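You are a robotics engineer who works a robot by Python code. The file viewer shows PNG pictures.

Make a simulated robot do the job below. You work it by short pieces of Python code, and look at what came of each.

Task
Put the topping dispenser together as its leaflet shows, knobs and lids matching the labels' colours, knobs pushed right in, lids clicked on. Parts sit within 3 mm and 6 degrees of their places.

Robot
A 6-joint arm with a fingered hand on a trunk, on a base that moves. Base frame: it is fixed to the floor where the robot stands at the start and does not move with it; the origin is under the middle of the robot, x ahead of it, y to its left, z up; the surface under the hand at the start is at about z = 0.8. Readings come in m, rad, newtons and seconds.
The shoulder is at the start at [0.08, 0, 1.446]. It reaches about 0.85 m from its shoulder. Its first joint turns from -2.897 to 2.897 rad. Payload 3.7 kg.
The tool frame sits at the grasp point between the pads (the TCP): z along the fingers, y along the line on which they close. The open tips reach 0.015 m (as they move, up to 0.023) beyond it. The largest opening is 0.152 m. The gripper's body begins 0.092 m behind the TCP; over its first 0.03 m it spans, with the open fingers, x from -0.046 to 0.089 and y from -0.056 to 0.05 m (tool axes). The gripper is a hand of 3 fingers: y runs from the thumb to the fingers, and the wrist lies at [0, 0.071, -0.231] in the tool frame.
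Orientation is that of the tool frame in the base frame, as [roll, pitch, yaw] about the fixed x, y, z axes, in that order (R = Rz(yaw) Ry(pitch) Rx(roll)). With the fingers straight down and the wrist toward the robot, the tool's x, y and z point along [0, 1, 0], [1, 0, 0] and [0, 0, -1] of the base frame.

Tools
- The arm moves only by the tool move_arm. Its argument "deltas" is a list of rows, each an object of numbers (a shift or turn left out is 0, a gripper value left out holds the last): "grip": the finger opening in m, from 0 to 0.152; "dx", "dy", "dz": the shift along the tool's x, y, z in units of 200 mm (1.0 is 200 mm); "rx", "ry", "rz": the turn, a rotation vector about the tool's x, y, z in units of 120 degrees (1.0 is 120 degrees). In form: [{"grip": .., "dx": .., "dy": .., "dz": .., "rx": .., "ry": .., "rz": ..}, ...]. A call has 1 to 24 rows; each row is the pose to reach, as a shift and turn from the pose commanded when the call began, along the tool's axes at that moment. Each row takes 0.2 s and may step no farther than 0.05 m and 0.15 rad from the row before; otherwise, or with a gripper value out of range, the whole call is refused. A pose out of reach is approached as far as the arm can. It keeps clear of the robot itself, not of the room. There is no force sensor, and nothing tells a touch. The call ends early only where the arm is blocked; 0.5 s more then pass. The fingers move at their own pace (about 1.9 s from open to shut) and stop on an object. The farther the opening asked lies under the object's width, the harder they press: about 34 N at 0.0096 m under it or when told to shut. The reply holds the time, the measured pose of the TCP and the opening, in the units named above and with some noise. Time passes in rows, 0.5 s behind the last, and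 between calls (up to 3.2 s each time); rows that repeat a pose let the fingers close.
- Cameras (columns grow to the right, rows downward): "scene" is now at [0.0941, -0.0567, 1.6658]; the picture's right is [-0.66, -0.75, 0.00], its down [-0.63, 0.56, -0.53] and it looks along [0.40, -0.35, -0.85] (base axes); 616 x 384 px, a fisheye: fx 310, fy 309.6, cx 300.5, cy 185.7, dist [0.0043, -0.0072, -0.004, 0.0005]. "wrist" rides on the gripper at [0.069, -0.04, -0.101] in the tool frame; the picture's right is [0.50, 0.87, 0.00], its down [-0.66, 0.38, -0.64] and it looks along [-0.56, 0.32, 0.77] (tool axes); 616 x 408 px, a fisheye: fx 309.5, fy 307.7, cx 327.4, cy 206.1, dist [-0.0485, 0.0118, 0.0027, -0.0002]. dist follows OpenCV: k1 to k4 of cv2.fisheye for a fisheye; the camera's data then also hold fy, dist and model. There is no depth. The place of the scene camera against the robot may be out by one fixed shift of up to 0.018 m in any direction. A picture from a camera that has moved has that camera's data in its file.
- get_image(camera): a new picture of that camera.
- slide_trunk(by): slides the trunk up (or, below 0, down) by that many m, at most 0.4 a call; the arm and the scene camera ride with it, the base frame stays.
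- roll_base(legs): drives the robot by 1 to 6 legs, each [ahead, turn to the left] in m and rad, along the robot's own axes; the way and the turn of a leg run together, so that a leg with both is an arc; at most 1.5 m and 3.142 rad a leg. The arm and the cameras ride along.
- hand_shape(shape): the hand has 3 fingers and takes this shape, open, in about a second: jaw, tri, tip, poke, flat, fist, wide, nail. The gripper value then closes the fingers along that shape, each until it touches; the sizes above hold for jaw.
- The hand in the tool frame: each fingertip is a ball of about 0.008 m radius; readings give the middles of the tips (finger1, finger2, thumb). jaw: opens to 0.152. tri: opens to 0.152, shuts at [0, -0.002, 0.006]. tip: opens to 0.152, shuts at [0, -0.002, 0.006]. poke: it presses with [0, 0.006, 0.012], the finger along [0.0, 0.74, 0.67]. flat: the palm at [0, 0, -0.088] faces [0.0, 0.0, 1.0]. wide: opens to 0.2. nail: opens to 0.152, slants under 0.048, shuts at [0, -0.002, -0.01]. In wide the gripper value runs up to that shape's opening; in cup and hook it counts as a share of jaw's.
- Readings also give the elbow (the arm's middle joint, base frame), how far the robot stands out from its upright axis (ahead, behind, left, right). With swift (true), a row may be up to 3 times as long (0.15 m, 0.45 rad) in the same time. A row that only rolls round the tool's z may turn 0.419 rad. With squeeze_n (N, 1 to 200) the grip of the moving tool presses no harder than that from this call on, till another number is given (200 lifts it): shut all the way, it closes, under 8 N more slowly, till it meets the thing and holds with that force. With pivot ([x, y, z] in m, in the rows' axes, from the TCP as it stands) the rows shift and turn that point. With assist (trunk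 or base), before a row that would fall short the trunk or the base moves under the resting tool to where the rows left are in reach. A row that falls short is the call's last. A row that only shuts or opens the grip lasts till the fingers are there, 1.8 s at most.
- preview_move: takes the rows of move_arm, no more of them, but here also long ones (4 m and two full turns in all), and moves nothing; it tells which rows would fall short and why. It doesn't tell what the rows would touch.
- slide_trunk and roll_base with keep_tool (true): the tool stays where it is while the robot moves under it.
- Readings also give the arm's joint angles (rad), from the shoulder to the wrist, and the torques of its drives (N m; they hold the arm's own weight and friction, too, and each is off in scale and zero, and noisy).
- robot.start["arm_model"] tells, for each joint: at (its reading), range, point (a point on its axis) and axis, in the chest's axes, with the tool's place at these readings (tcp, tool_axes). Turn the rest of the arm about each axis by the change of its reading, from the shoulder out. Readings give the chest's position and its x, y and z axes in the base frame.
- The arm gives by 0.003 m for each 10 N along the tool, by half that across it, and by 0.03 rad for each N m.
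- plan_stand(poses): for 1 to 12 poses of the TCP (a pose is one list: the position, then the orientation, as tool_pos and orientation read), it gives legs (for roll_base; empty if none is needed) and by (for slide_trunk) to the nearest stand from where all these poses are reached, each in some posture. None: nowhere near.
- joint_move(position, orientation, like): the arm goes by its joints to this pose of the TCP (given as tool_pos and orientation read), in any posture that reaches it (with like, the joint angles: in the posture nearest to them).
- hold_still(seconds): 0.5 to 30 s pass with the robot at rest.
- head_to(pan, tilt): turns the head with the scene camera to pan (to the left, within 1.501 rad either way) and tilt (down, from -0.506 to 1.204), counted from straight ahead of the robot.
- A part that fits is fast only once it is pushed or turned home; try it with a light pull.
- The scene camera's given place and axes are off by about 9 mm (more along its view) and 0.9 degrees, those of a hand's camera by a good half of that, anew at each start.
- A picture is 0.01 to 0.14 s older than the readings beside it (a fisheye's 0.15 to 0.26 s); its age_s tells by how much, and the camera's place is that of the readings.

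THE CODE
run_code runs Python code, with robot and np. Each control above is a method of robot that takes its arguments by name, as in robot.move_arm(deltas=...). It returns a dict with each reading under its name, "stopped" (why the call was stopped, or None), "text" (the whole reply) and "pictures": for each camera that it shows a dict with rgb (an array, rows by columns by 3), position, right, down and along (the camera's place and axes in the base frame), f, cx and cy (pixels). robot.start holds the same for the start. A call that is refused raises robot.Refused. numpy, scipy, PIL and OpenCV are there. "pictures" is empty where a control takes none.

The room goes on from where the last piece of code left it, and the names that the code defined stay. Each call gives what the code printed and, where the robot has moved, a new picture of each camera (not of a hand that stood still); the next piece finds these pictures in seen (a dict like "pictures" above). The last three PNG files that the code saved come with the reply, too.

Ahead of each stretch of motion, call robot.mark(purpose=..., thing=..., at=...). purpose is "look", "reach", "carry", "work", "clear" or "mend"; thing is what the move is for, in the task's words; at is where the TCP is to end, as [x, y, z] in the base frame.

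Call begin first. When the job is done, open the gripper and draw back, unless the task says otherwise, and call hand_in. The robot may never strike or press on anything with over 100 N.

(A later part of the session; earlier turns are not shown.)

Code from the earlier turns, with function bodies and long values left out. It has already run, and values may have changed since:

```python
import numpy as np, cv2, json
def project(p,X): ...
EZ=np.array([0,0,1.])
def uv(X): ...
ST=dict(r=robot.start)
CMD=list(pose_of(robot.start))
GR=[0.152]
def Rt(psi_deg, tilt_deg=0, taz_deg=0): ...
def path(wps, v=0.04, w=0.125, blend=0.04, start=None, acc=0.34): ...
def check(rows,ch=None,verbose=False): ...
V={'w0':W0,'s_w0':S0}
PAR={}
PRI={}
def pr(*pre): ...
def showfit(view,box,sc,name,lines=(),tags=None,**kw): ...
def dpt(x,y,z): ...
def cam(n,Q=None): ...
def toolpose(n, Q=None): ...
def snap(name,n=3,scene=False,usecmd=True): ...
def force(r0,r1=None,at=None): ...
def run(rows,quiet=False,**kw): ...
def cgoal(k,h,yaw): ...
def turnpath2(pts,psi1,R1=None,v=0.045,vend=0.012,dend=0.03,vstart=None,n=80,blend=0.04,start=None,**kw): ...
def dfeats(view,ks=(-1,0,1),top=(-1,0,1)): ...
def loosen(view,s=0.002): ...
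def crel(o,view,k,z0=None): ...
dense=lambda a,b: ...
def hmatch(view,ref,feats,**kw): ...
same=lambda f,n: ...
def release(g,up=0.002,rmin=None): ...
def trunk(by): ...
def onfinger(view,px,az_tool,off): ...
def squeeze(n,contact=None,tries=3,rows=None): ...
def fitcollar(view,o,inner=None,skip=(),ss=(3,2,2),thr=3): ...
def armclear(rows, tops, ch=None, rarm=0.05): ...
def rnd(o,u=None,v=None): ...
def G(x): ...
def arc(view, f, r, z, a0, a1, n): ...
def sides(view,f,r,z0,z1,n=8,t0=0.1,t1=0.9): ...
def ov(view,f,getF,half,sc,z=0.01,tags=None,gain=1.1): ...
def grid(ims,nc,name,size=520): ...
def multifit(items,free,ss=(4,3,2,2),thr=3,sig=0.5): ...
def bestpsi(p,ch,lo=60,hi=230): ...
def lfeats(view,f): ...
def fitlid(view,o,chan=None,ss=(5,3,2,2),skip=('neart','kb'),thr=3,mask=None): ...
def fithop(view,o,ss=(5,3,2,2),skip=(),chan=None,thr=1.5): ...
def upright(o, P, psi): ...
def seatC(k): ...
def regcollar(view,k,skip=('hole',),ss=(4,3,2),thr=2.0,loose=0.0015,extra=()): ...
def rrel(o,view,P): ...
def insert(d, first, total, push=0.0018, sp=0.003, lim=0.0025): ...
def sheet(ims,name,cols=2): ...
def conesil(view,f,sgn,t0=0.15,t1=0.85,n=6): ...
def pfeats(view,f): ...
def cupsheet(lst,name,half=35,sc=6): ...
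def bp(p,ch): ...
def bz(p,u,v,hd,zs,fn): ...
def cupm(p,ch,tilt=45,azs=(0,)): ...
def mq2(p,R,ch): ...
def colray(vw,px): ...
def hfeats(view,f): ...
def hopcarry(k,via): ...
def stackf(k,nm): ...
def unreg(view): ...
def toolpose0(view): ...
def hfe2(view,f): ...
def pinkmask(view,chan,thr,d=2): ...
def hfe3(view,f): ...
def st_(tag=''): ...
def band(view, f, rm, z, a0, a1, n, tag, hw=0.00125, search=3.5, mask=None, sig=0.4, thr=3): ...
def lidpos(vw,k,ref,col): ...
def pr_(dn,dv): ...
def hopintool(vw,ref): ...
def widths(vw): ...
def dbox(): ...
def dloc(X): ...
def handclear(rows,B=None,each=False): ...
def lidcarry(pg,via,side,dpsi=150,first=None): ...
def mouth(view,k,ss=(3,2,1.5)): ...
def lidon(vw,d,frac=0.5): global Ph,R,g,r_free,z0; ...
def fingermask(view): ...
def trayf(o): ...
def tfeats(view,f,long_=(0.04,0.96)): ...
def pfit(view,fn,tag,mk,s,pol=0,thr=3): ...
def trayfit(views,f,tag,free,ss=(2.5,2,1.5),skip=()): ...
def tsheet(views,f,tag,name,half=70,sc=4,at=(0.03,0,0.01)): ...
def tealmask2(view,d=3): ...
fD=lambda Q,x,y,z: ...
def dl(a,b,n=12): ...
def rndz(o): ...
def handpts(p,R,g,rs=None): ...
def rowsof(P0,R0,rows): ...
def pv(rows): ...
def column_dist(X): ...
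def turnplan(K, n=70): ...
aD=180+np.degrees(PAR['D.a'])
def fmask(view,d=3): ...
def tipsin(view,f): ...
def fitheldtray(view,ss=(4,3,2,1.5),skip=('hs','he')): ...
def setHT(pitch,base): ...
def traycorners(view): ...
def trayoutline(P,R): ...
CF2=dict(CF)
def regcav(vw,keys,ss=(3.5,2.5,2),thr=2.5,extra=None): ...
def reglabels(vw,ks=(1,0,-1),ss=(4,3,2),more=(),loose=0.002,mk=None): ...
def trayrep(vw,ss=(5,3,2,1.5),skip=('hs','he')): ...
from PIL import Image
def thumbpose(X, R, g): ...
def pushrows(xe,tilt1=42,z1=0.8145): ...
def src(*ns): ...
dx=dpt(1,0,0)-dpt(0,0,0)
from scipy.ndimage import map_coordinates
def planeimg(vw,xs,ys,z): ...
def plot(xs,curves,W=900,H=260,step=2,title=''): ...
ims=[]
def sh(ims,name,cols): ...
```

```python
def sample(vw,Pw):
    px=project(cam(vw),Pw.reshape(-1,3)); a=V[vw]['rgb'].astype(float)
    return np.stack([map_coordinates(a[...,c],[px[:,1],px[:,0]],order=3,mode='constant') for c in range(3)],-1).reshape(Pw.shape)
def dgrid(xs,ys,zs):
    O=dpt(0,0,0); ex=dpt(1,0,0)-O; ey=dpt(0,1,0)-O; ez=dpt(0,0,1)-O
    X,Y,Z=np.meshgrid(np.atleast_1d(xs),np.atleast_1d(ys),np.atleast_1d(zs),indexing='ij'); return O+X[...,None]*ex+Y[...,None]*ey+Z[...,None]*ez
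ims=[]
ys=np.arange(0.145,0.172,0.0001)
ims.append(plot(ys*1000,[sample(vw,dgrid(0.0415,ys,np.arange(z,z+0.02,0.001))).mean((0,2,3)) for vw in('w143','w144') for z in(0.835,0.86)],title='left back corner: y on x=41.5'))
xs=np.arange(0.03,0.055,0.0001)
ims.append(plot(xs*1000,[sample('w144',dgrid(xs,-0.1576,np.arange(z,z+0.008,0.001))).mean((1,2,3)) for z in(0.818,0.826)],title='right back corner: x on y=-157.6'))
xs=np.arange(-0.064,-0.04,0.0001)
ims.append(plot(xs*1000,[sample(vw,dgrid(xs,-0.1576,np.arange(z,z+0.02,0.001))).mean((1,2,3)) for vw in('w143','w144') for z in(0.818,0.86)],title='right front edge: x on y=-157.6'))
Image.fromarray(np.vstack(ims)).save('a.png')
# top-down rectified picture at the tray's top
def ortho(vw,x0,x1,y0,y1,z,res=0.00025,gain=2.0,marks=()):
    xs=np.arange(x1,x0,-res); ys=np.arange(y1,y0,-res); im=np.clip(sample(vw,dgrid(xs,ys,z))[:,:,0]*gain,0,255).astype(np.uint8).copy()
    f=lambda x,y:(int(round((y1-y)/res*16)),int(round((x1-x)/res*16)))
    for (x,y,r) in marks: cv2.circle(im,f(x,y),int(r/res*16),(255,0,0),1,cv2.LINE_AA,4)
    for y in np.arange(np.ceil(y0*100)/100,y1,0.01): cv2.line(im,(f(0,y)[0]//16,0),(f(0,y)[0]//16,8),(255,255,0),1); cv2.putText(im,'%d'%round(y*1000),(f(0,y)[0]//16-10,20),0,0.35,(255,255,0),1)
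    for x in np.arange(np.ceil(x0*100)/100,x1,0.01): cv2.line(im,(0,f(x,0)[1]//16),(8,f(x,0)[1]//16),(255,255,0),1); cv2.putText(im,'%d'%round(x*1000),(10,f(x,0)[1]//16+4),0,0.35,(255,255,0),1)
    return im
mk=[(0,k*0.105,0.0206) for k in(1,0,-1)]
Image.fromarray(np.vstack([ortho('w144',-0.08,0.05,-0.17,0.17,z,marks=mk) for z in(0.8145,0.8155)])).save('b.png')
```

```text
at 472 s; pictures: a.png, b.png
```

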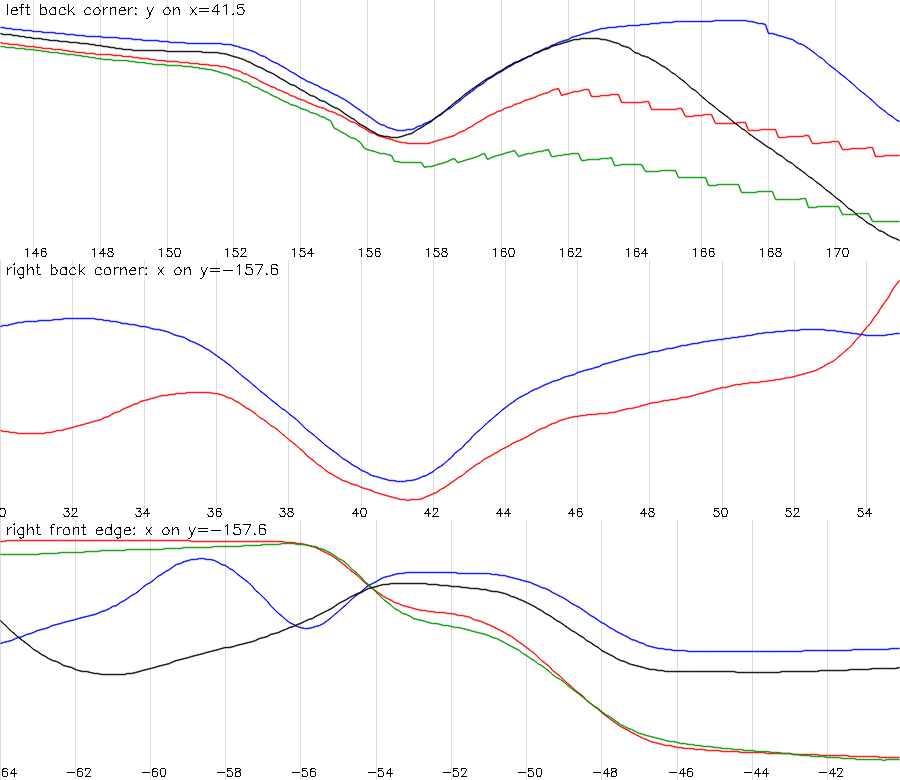

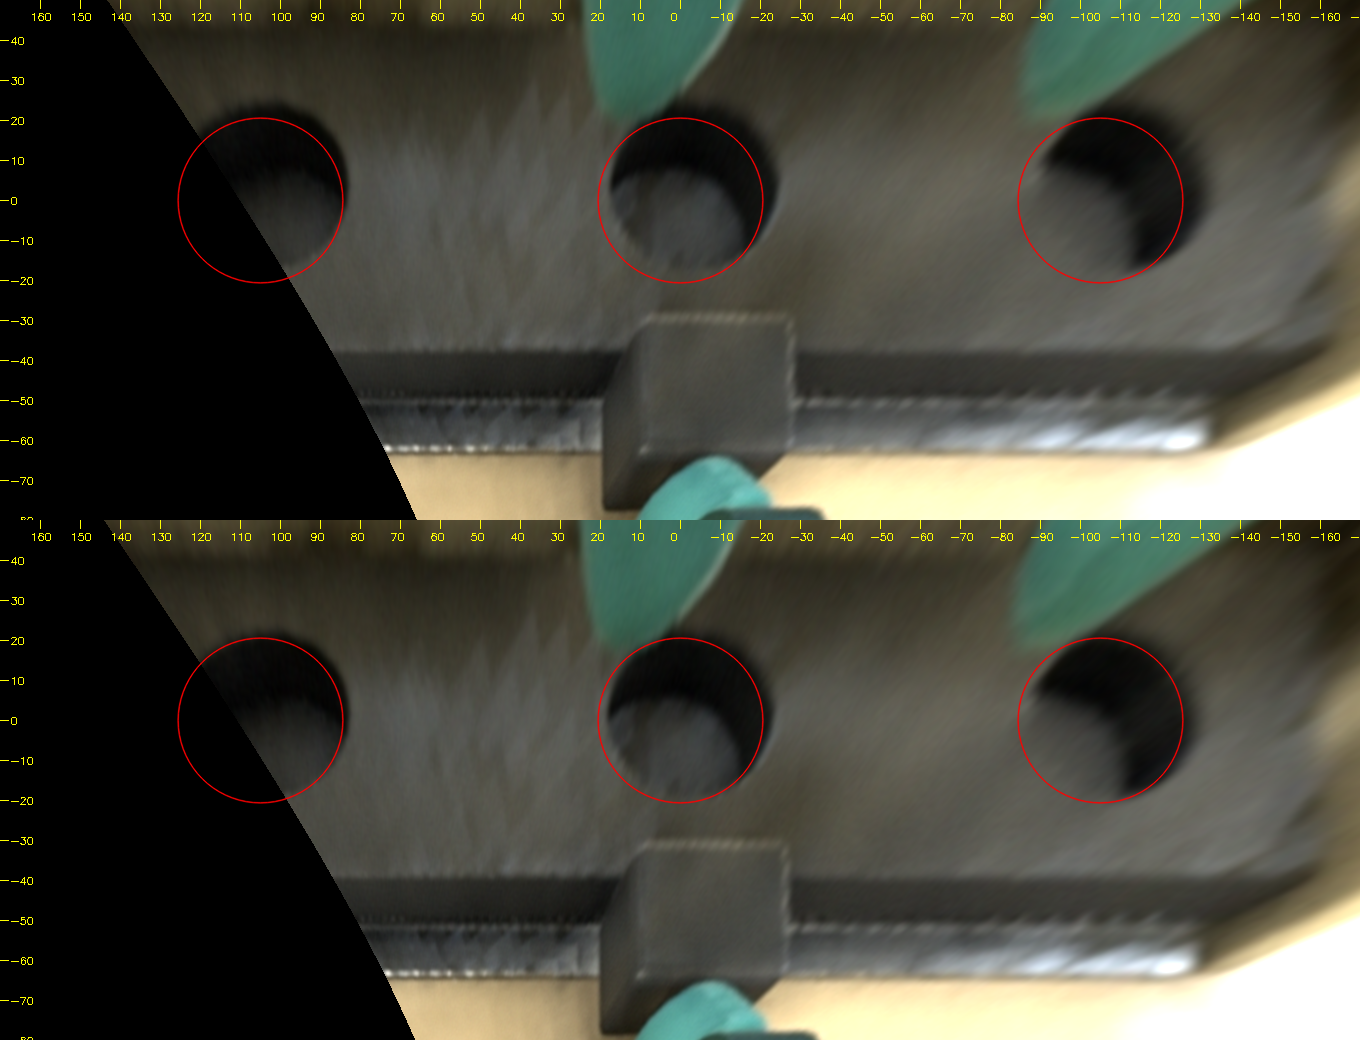

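```python
def thumbnow(): return CMD[0]+CMD[1]@np.array([0,-(GR[0]/2+0.0085),0.006])
Xc=dloc(thumbnow()); print('cmd thumb',Xc*1000)
P_,R_=toolpose('w144'); Xr=dloc(P_+R_@np.array(ST['r']['fingertips'][2])); print('registered thumb',Xr*1000)
off=Xc-Xr; print(off*1000)
R46=Rt(0,46,0); yy=-0.002+off[1]
W=[(thumbpose(dpt(Xc[0]-0.003,Xc[1],0.818),CMD[1],0.052),CMD[1],0.052,0.008),
   (thumbpose(dpt(Xc[0]-0.002,yy,0.836),Rt(0,44,0),0.046),Rt(0,44,0),0.046,0.012),
   (thumbpose(dpt(-0.054,yy,0.835),R46,0.034),R46,0.034,0.012),
   (thumbpose(dpt(-0.054,yy,0.8272),R46,0.034),R46,0.034,0.004)]
rows=path(W,blend=0.005); check(rows); print(handclear(rows,each=True))
print([np.round(dloc(p+R@np.array([0,-(g/2+.0085),0.006]))*1000,1).tolist() for p,R,g in rows])
```

```text
cmd thumb [-78.8         2.4191116 814.5      ]
registered thumb [-77.34940264  -0.94764324 814.16706338]
[-1.45059736  3.36675483  0.33293662]
rows 9 min margin 0.60 max joint step 0.04 lowest elbow 1.14 end q [ 1.45  0.17  1.21  0.09 -1.33 -1.04]
[(18.6, 22, 2), (19.0, 21, 2), (17.6, 19, 2), (12.7, 19, 2), (6.0, 19, 2), (3.2, 21, 2), (4.6, 22, 2), (5.2, 22, 2), (5.4, 22, 2)]
[[-79.5, 2.4, 815.4], [-81.3, 2.4, 818.5], [-81.3, 1.9, 827.1], [-74.4, 1.4, 835.7], [-61.2, 1.4, 835.2], [-54.1, 1.4, 832.3], [-54.0, 1.4, 829.5], [-54.0, 1.4, 827.8], [-54.0, 1.4, 827.2]]
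at 472 s; pictures: none, as the robot has not moved
```

```python
R5=Rt(0,52,0)
W=[(thumbpose(dpt(Xc[0]-0.003,Xc[1],0.819),Rt(0,43,0),0.052),Rt(0,43,0),0.052,0.008),
   (thumbpose(dpt(Xc[0]-0.002,yy,0.835),Rt(0,48,0),0.044),Rt(0,48,0),0.044,0.012),
   (thumbpose(dpt(-0.057,yy,0.834),R5,0.034),R5,0.034,0.010),
   (thumbpose(dpt(-0.057,yy,0.8272),R5,0.034),R5,0.034,0.004)]
rows=path(W,blend=0.005); check(rows); print(handclear(rows,each=True))
assert handclear(rows)[0][0]>8
robot.mark(purpose='work',thing='tray',at=rows[-1][0].tolist())
r0=ST['r']; run(rows); force(r0)
snap('w145'); reglabels('w145',loose=0.0015)
PAR['Tm.t']=0.0139; PAR['Tm.b']=0.0044; PAR['Tm.hz']=0.020
trayrep('w145')
mk=[(0,k*0.105,0.0206) for k in(1,0,-1)]
Image.fromarray(np.vstack([ortho(vw,-0.08,0.05,-0.17,0.17,0.8155,marks=mk) for vw in('w144','w145')])).save('b.png')
```

```text
rows 9 min margin 0.63 max joint step 0.06 lowest elbow 1.14 end q [ 1.52  0.14  1.2   0.2  -1.25 -1.14]
[(18.7, 22, 2), (19.3, 21, 2), (20.0, 19, 2), (17.8, 18, 2), (12.8, 19, 2), (10.8, 19, 2), (12.0, 21, 2), (12.8, 21, 2), (13.1, 21, 2)]
t 474.3 uvz [ 0.6366 -0.384   0.8517] psi -0.5 zdir [ 0.785 -0.005 -0.62 ] w 0.0338 stopped None
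   meas-cmd mm [ 0.6 -1.6  0.7] deg [ 0.06  0.29 -0.42] q [1.518, 0.147, 0.0, 1.197, 0.192, -1.255, -1.138] tq [0.27, 8.26, -0.23, 4.06, 0.21, 0.13, -0.07] chest z 1.4747
   tips [[0.0217, 0.0115, 0.0061], [-0.0213, 0.0122, 0.0062], [-0.0002, -0.0259, 0.0058]]
force by the hand (u,v,z) N [ 1.3 -0.2 -2.7]
rms 0.73 n 57
w145.t0=1.7(0.2)  w145.t1=-2.2(0.1)  w145.t2=1.1(0.1)
rms 1.27 n 84
  off w145 Tf [0.1 1.1 0.9 1.2]
tray centre [ 1.5 -2.1] yaw -0.03
tips in its frame mm [[33.9, -22.5, 56.0], [33.2, 20.5, 56.4], [57.2, -0.5, 26.8]]
at 474 s; pictures: scene, wrist, b.png
```

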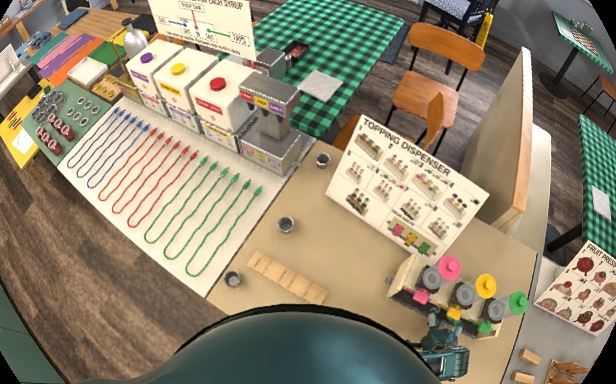

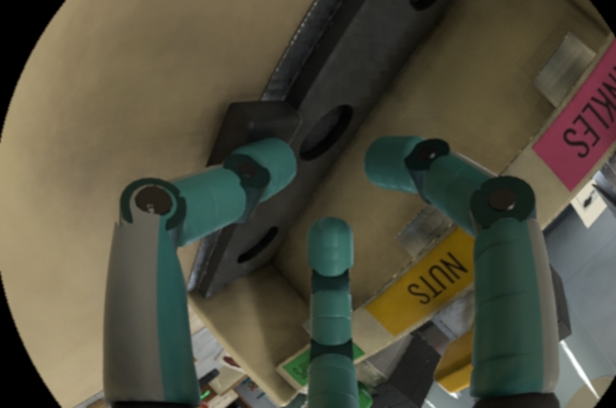

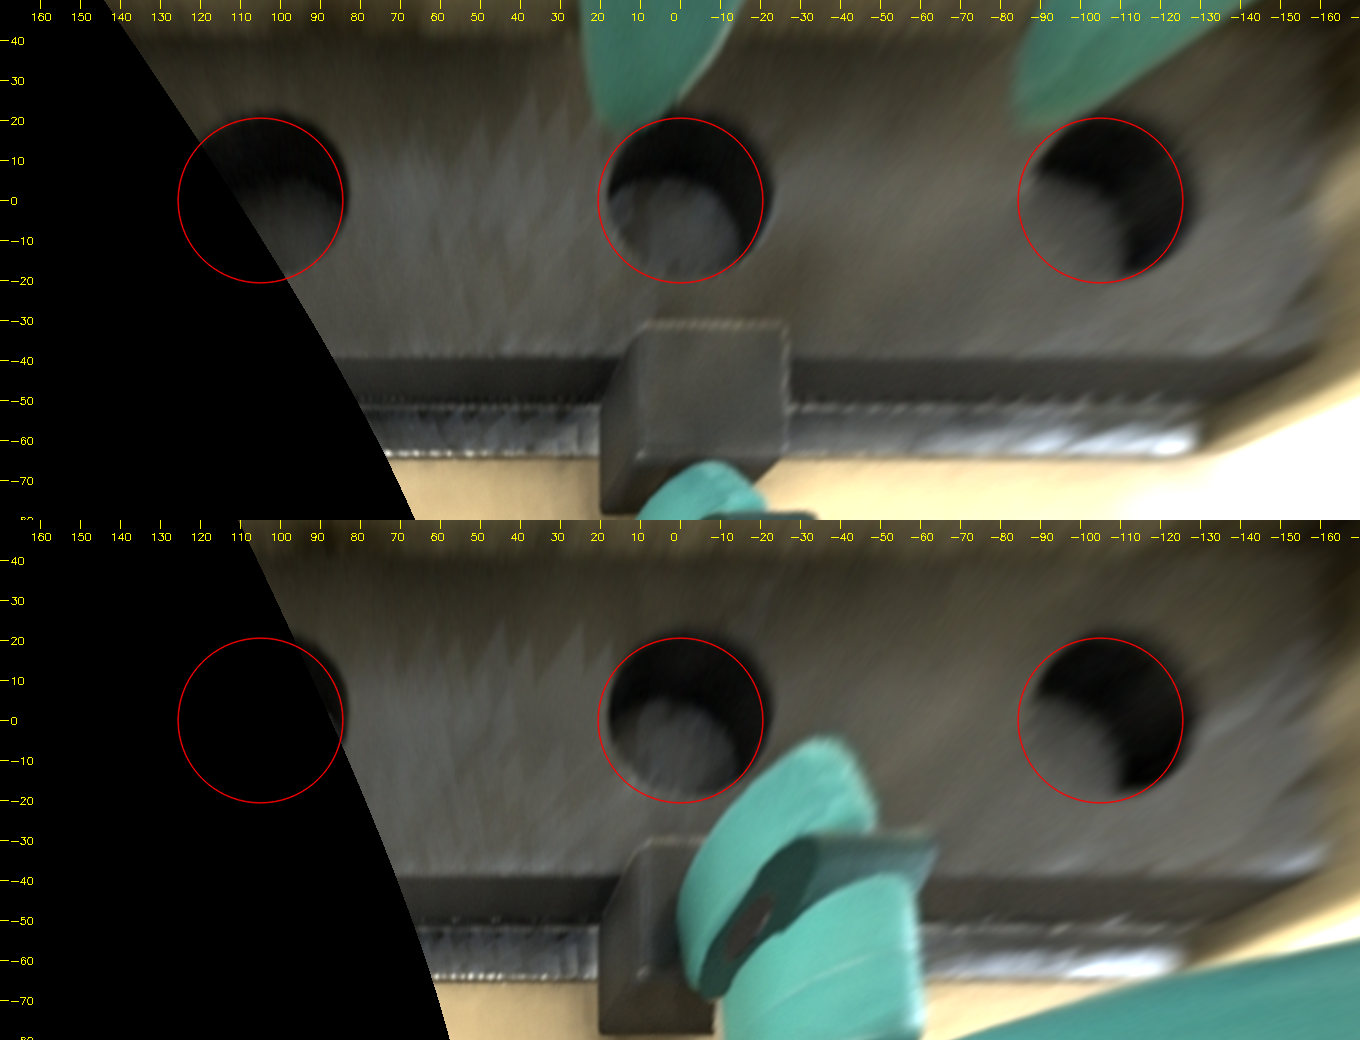

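```python
dy=dpt(0,1,0)-dpt(0,0,0)
p0=CMD[0].copy()
rows=[(p0-EZ*0.0007,CMD[1],GR[0]),(p0-EZ*0.0008-dx*0.001+dy*0.0002,CMD[1],GR[0]),(p0-EZ*0.0008-dx*0.002+dy*0.0004,CMD[1],GR[0])]
run(rows); force(r0)
snap('w146'); reglabels('w146',loose=0.0015); trayrep('w146')
Image.fromarray(np.vstack([ortho(vw,-0.08,0.05,-0.17,0.17,0.8155,marks=mk) for vw in('w145','w146')])).save('b.png')
xs=np.arange(-0.062,-0.02,0.0001); ims=[]
for ys in (np.arange(0.03,0.055,0.001),np.arange(-0.12,-0.08,0.001)):
    ims.append(plot(xs*1000,[planeimg(vw,xs,ys,0.806).mean((1,2)) for vw in ('w145','w146')],title='floor level, y from %.2f; red before, blue after'%ys[0]))
Image.fromarray(np.vstack(ims)).save('a.png')
```

```text
t 475.4 uvz [ 0.6357 -0.3834  0.8503] psi -0.5 zdir [ 0.785 -0.005 -0.62 ] w 0.0347 stopped None
   meas-cmd mm [ 1.6 -1.3  0.1] deg [ 0.06  0.29 -0.42] q [1.52, 0.14, 0.0, 1.203, 0.192, -1.253, -1.14] tq [-0.01, 6.27, -0.83, 3.58, -0.09, -0.2, -0.06] chest z 1.4747
   tips [[0.0222, 0.0134, 0.006], [-0.0213, 0.0122, 0.0062], [-0.0003, -0.0247, 0.0053]]
force by the hand (u,v,z) N [ 0.9  0.4 -4.9]
rms 0.84 n 55
  off w146 Dm [0.8 1.7 0.3]
w146.t0=1.9(0.2)  w146.t1=-3.3(0.1)  w146.t2=1.1(0.1)
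rms 1.25 n 87
tray centre [ 1.6 -2.3] yaw 0.06
tips in its frame mm [[33.3, -23.4, 56.4], [33.8, 20.1, 55.3], [57.3, -0.9, 26.8]]
at 475 s; pictures: scene, wrist, b.png, a.png
```

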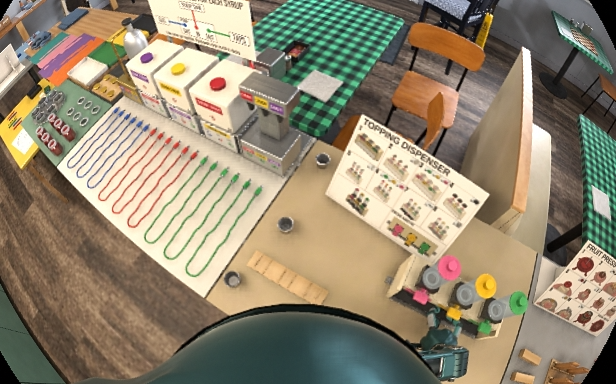

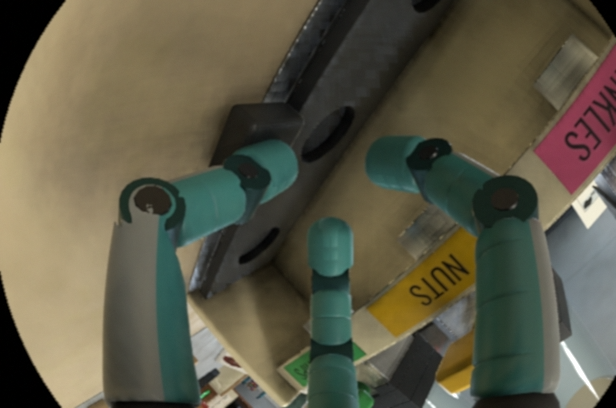

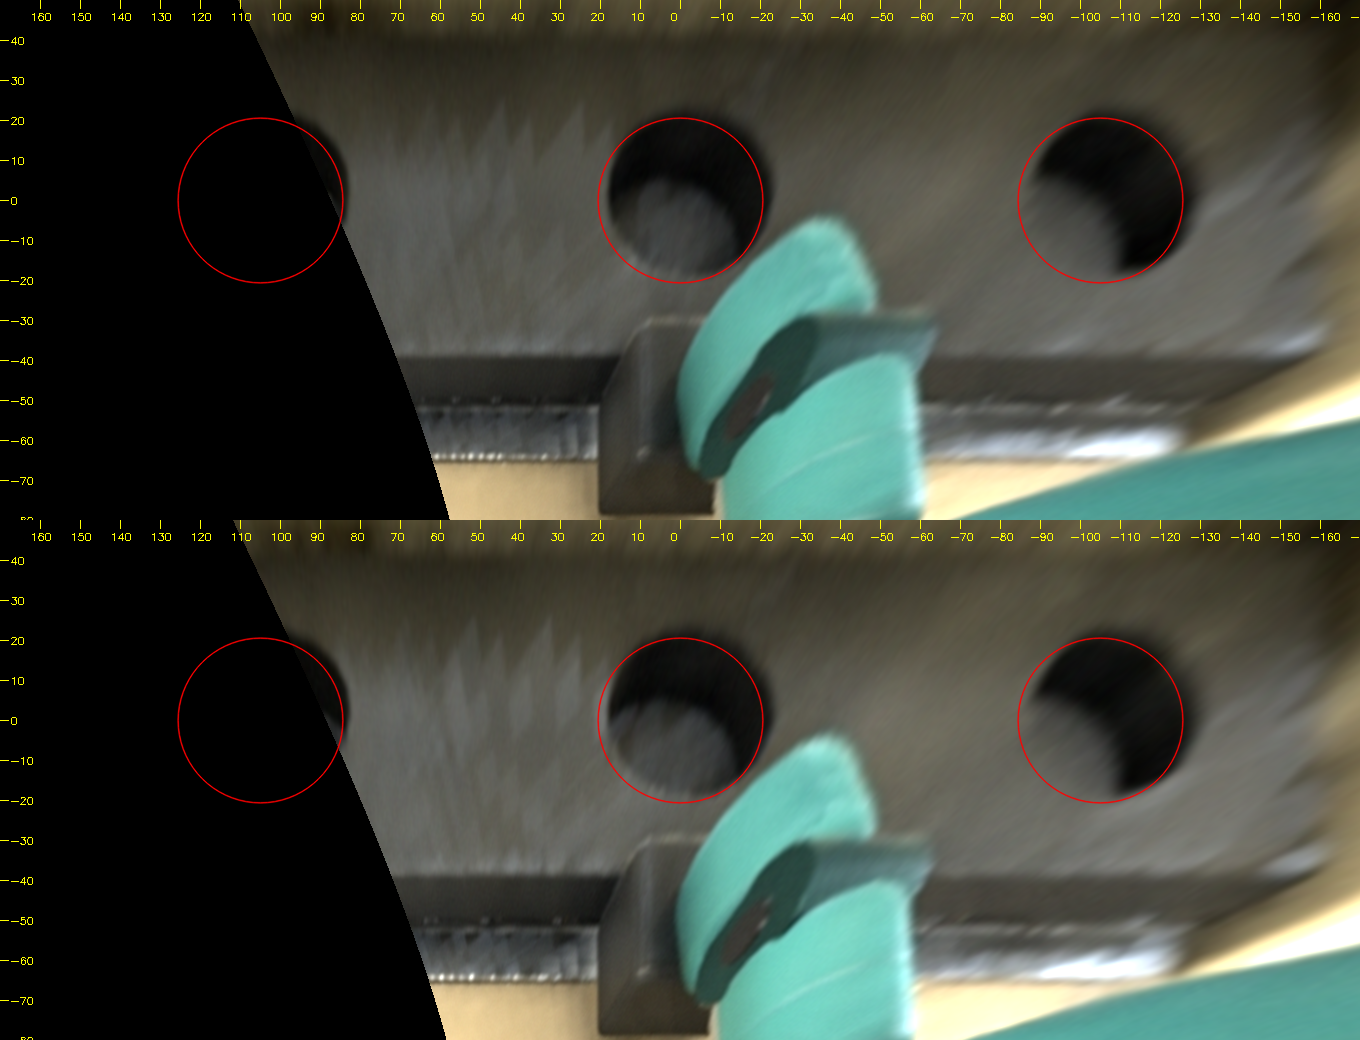

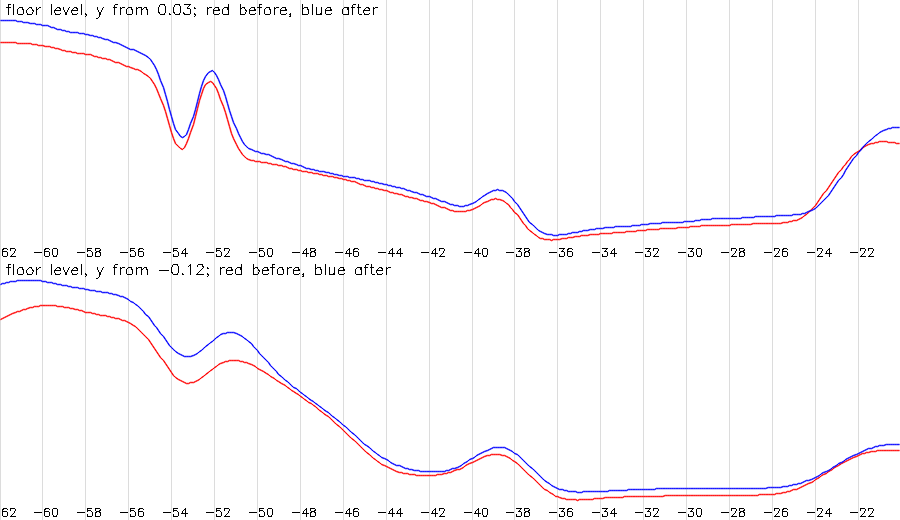

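```python
def traygap(vws,name='a.png'):
    xs=np.arange(-0.062,-0.02,0.0001); ims=[]
    for ys in (np.arange(0.03,0.055,0.001),np.arange(-0.12,-0.08,0.001)):
        ims.append(plot(xs*1000,[planeimg(vw,xs,ys,0.806).mean((1,2)) for vw in vws],title='floor level, y from %.2f; red before, blue after'%ys[0]))
    Image.fromarray(np.vstack(ims)).save(name)
p0=CMD[0].copy()
rows=[(p0-dx*0.0009,CMD[1],GR[0]),(p0-dx*0.0018,CMD[1],GR[0])]
run(rows); force(r0)
snap('w147'); reglabels('w147',loose=0.0015); trayrep('w147'); traygap(('w146','w147'))
```

```text
t 476.2 uvz [ 0.6314 -0.3829  0.8507] psi -0.3 zdir [ 0.785  0.    -0.62 ] w 0.0334 stopped None
   meas-cmd mm [-0.9 -0.9  0.5] deg [ 0.17  0.29 -0.13] q [1.525, 0.138, 0.0, 1.208, 0.192, -1.257, -1.145] tq [0.23, 5.65, -0.25, 3.48, -0.1, -0.17, -0.12] chest z 1.4747
   tips [[0.0222, 0.0134, 0.006], [-0.0213, 0.0122, 0.0062], [0.0006, -0.0249, 0.0059]]
force by the hand (u,v,z) N [ 0.6  0.6 -4.8]
rms 0.69 n 56
w147.t0=2.6(0.2)  w147.t1=-3.4(0.1)  w147.t2=0.8(0.1)
rms 1.62 n 63
  off w147 Tf [0.9 1.5]
  off w147 Tf [ 1.8  0.4 -0.8]
tray centre [ 1.9 -4.3] yaw 0.14
tips in its frame mm [[36.0, -26.0, 56.8], [36.5, 17.5, 55.7], [59.7, -4.4, 26.7]]
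at 476 s; pictures: scene, wrist, a.png
```

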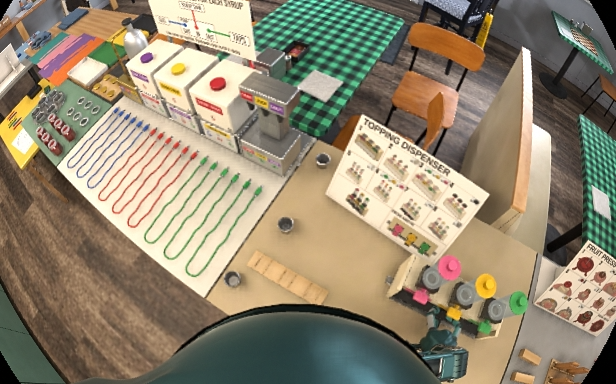

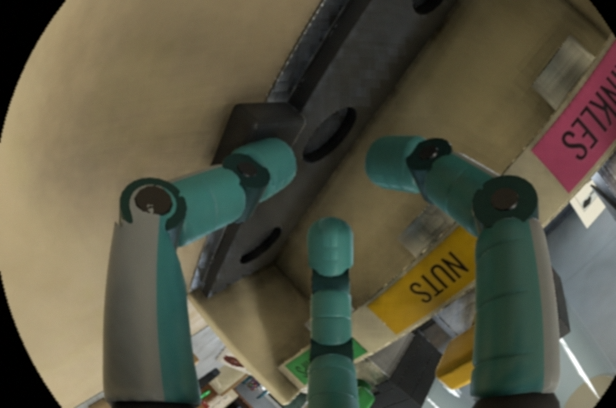

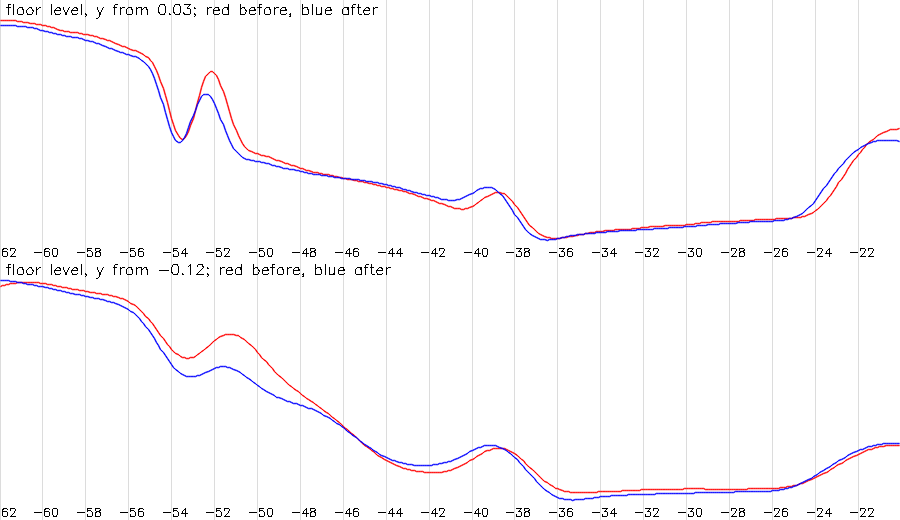

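```python
p0=CMD[0].copy()
rows=[(p0-EZ*0.002+dx*0.0005,CMD[1],GR[0]),(p0-EZ*0.0025-dx*0.001,CMD[1],GR[0]),(p0-EZ*0.0025-dx*0.0025,CMD[1],GR[0])]
run(rows); force(r0)
PAR['Tn.u'],PAR['Tn.v']=uv(dpt(0.001,-0.002,0.8))[:2]
snap('w148'); reglabels('w148',loose=0.0015); trayrep('w148',ss=(3,2,1.5)); traygap(('w146','w148'))
Image.fromarray(np.vstack([ortho(vw,-0.08,0.05,-0.17,0.17,0.8155,marks=mk) for vw in('w147','w148')])).save('b.png')
```

```text
t 477.0 uvz [ 0.6304 -0.3828  0.8493] psi -0.3 zdir [ 0.785 -0.002 -0.62 ] w 0.035 stopped None
   meas-cmd mm [ 0.6 -0.8  1.6] deg [ 0.06  0.29 -0.19] q [1.531, 0.136, 0.0, 1.201, 0.194, -1.25, -1.15] tq [0.17, 5.88, -0.31, 3.51, -0.1, -0.2, -0.04] chest z 1.4747
   tips [[0.0222, 0.0134, 0.006], [-0.0213, 0.0122, 0.0062], [0.0006, -0.0249, 0.0059]]
force by the hand (u,v,z) N [ 0.8  0.3 -5.1]
rms 0.87 n 53
  off w148 Dm [1.9 0.4]
w148.t0=3.5(0.2)  w148.t1=-3.5(0.1)  w148.t2=1.1(0.1)
rms 1.53 n 24
  off w148 Tf [1.1 0.8 1.1 1.3]
tray centre [ 1.2 -8.3] yaw -0.55
tips in its frame mm [[36.5, -29.7, 55.0], [36.5, 13.8, 53.9], [60.0, -7.8, 25.0]]
at 477 s; pictures: scene, wrist, a.png, b.png
```

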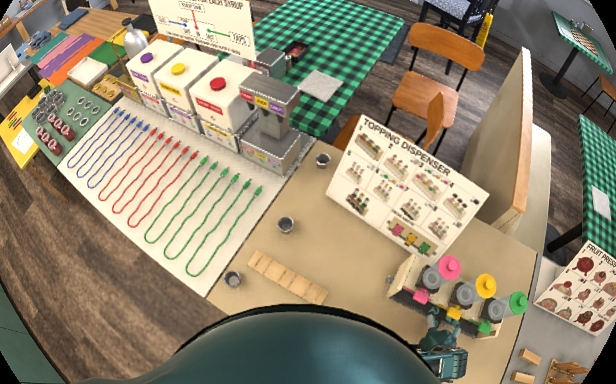

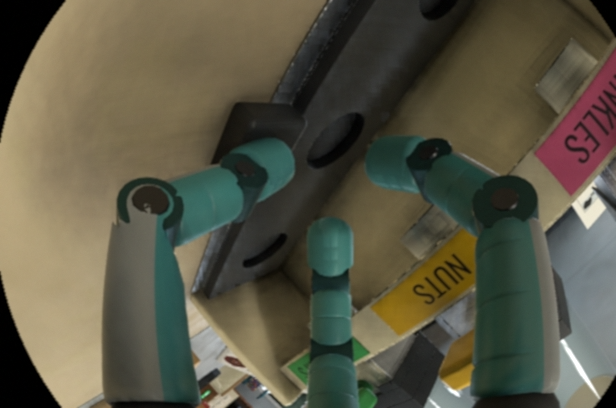

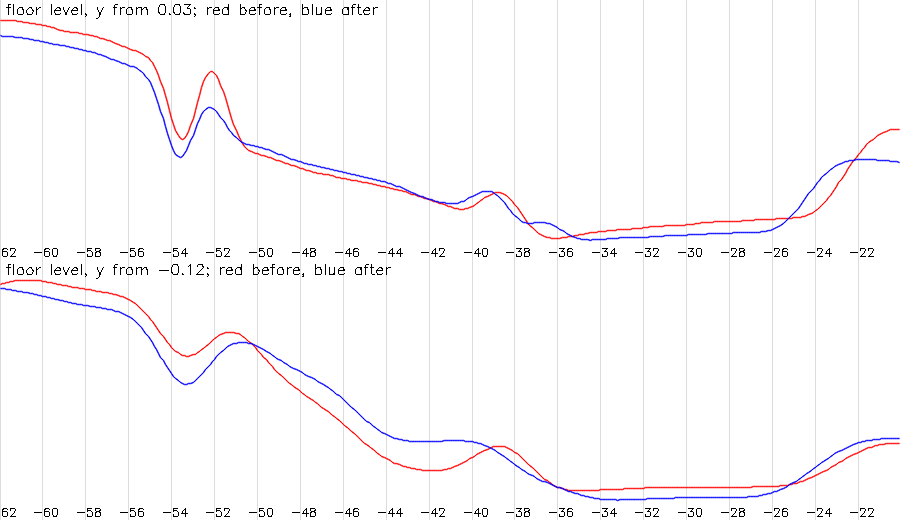

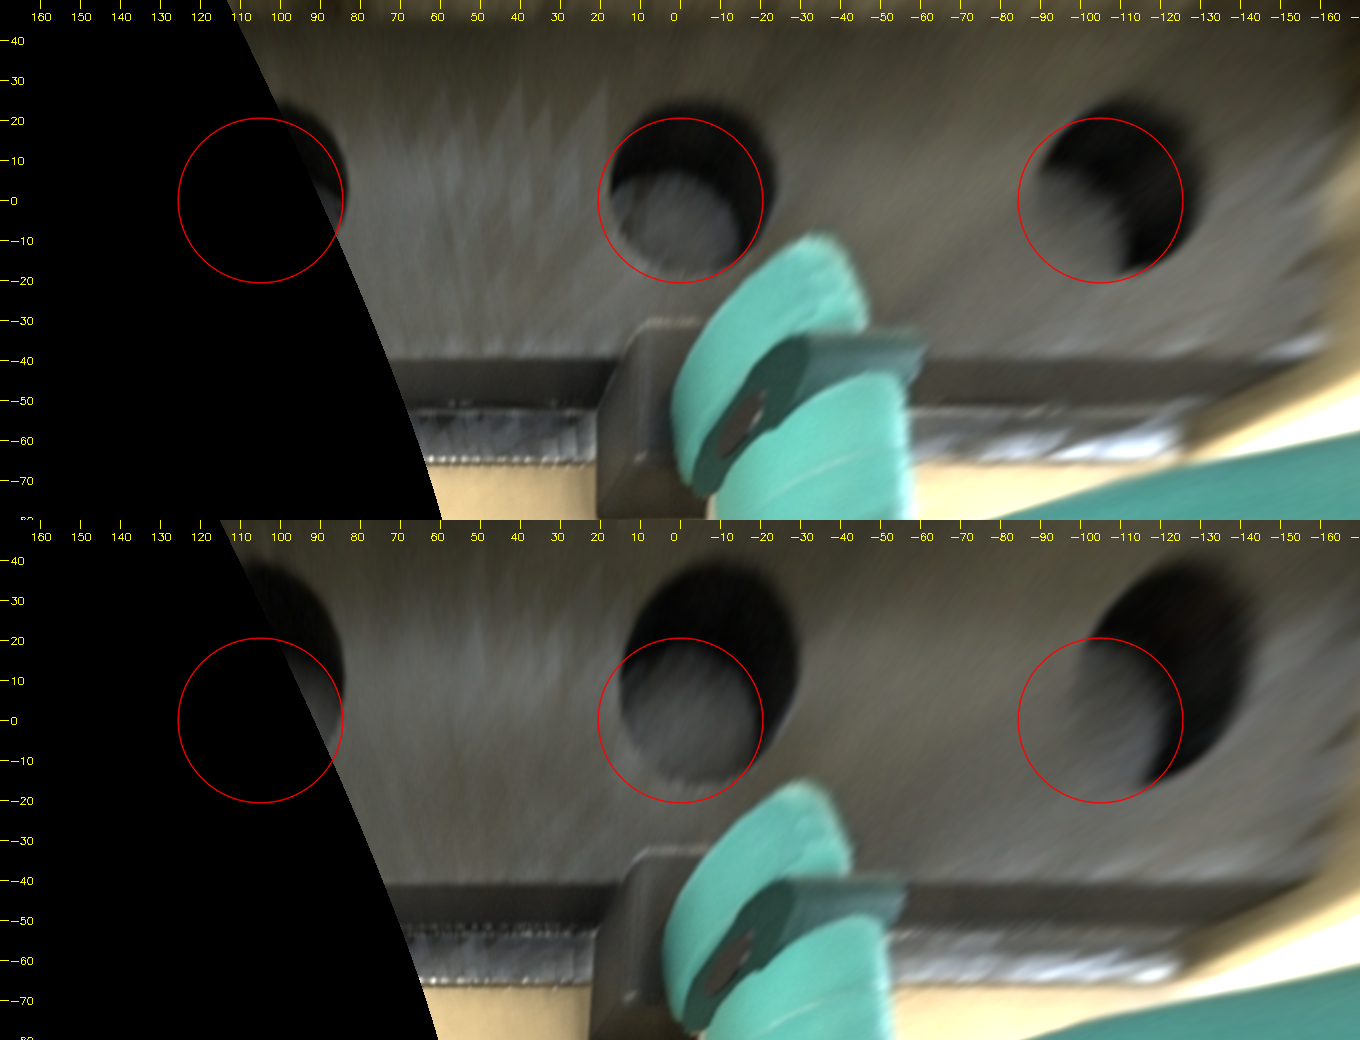

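```python
p0=CMD[0].copy()
rows=[(p0+EZ*h-dx*d,CMD[1],GR[0]) for h,d in((0.0005,0.0008),(0.002,0.0014),(0.004,0.0018),(0.007,0.002),(0.009,0.002))]
print(handclear(rows))
run(rows); force(r0)
PAR['Tn.u'],PAR['Tn.v']=uv(dpt(0.001,-0.002,0.8))[:2]; PAR['Tn.a']=np.radians(aD)
snap('w149'); reglabels('w149',loose=0.0015); trayrep('w149',ss=(3,2,1.5)); traygap(('w145','w149'))
Image.fromarray(np.vstack([ortho(vw,-0.08,0.05,-0.17,0.17,0.8155,marks=mk) for vw in('w145','w149')])).save('b.png')
```

```text
((17.0, 19, 2), 4)
t 478.4 uvz [ 0.6282 -0.3836  0.8576] psi -0.5 zdir [ 0.786 -0.002 -0.619] w 0.0345 stopped None
   meas-cmd mm [ 0.5 -1.6  0.9] deg [ 0.17  0.23 -0.3 ] q [1.538, 0.126, 0.0, 1.246, 0.19, -1.288, -1.15] tq [0.52, 8.12, -0.44, 4.28, 0.41, 0.23, -0.09] chest z 1.4747
   tips [[0.0222, 0.0134, 0.006], [-0.0213, 0.0122, 0.0062], [0.0, -0.027, 0.0069]]
force by the hand (u,v,z) N [ 1.4 -0.  -1.7]
rms 0.59 n 57
w149.t0=1.0(0.2)  w149.t1=-3.6(0.1)  w149.t2=0.4(0.1)
rms 1.28 n 86
tray centre [ 1.4 -2.2] yaw 0.15
tips in its frame mm [[40.3, -22.7, 62.7], [40.8, 20.8, 61.6], [64.5, -0.5, 30.4]]
at 478 s; pictures: scene, wrist, a.png, b.png
```

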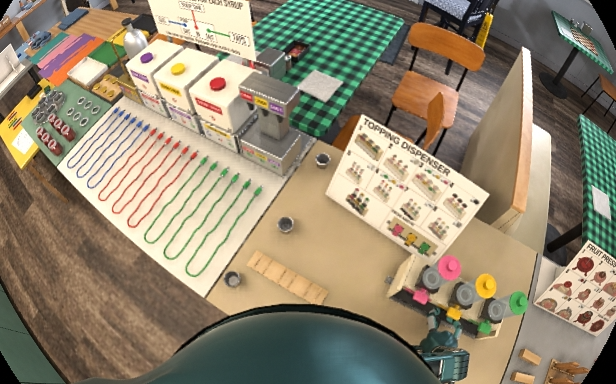

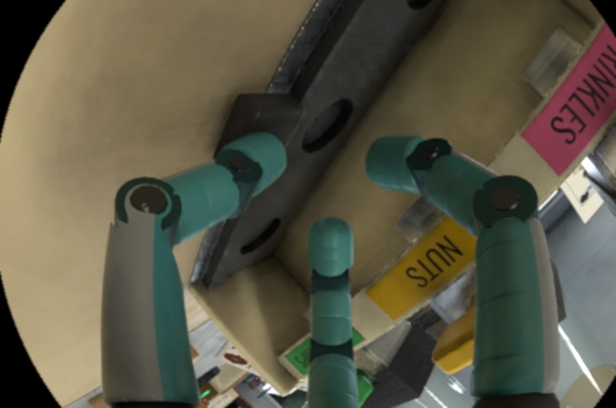

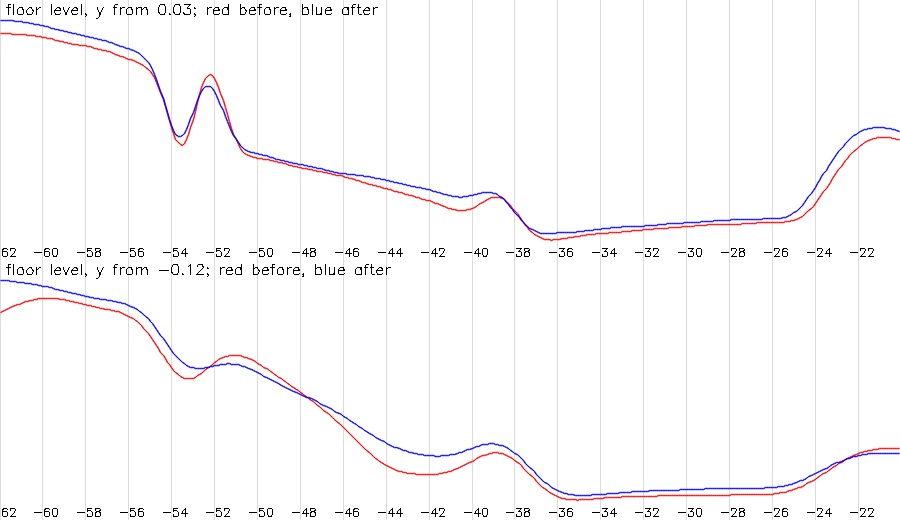

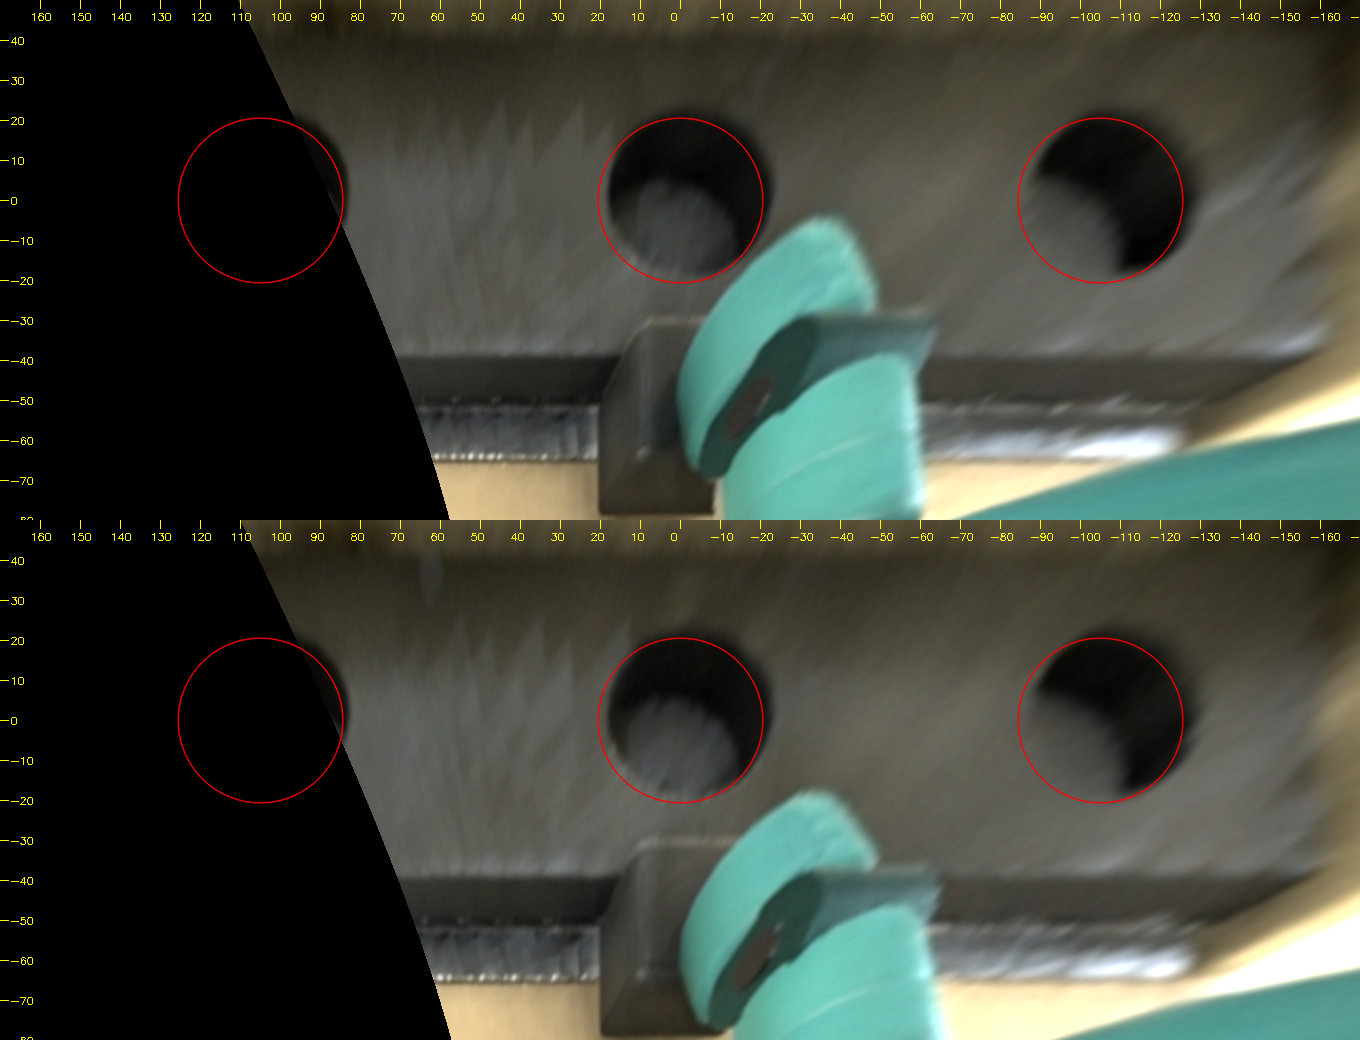

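```python
ims=[]
for vw in ('w144','w149'):
    ims.append(showfit(vw,(400,170,500,290) if vw=='w144' else (380,150,480,270),5,None,[],tags=[],sharp=0.5,gain=1.7))
    ims.append(showfit(vw,(516,40,616,160) if vw=='w144' else (505,10,605,130),5,None,[],tags=[],sharp=0.5,gain=1.7))
sh(ims,'a.png',2)
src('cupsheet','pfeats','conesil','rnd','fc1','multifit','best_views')
```

```text
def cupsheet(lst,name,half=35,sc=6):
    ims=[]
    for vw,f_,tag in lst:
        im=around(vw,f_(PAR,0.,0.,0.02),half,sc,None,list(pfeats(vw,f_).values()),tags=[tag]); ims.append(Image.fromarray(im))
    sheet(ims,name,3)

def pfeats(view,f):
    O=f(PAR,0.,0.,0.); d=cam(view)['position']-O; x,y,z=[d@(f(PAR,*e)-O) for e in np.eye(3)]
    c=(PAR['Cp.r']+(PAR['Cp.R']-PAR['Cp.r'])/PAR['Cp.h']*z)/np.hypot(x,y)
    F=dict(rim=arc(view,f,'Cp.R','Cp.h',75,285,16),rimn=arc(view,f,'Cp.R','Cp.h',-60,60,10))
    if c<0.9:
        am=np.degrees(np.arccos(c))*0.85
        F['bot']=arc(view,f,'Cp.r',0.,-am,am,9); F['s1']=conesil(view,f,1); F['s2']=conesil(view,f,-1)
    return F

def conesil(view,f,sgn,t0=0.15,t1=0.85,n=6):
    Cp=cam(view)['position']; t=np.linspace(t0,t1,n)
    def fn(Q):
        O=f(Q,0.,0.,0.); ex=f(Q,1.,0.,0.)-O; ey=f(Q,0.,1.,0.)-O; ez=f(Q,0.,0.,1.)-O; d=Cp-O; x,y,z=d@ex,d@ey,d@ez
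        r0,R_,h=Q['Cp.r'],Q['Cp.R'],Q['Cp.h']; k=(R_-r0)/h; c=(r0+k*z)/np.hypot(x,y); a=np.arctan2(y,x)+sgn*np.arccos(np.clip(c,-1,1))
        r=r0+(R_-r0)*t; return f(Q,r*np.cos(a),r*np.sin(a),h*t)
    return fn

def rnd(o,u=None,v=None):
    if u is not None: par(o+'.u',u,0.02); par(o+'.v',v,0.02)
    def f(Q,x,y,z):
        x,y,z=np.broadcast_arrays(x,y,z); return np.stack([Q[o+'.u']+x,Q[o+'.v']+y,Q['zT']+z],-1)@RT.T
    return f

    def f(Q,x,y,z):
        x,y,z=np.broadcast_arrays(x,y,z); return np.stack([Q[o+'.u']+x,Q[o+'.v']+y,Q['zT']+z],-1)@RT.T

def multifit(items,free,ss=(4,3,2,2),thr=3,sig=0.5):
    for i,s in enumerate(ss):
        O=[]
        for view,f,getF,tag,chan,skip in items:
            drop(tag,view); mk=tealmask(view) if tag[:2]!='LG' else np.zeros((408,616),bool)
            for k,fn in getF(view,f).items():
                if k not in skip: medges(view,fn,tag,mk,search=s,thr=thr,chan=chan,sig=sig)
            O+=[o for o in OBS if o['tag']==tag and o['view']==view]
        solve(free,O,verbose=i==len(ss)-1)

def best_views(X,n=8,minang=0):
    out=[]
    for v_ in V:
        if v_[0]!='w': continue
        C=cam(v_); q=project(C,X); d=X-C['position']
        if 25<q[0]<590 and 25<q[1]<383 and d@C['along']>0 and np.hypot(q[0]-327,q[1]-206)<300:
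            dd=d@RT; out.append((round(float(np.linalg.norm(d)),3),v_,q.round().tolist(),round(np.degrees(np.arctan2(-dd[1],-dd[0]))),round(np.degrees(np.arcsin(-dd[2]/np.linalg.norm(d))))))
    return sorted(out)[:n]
at 478 s; pictures: a.png
```

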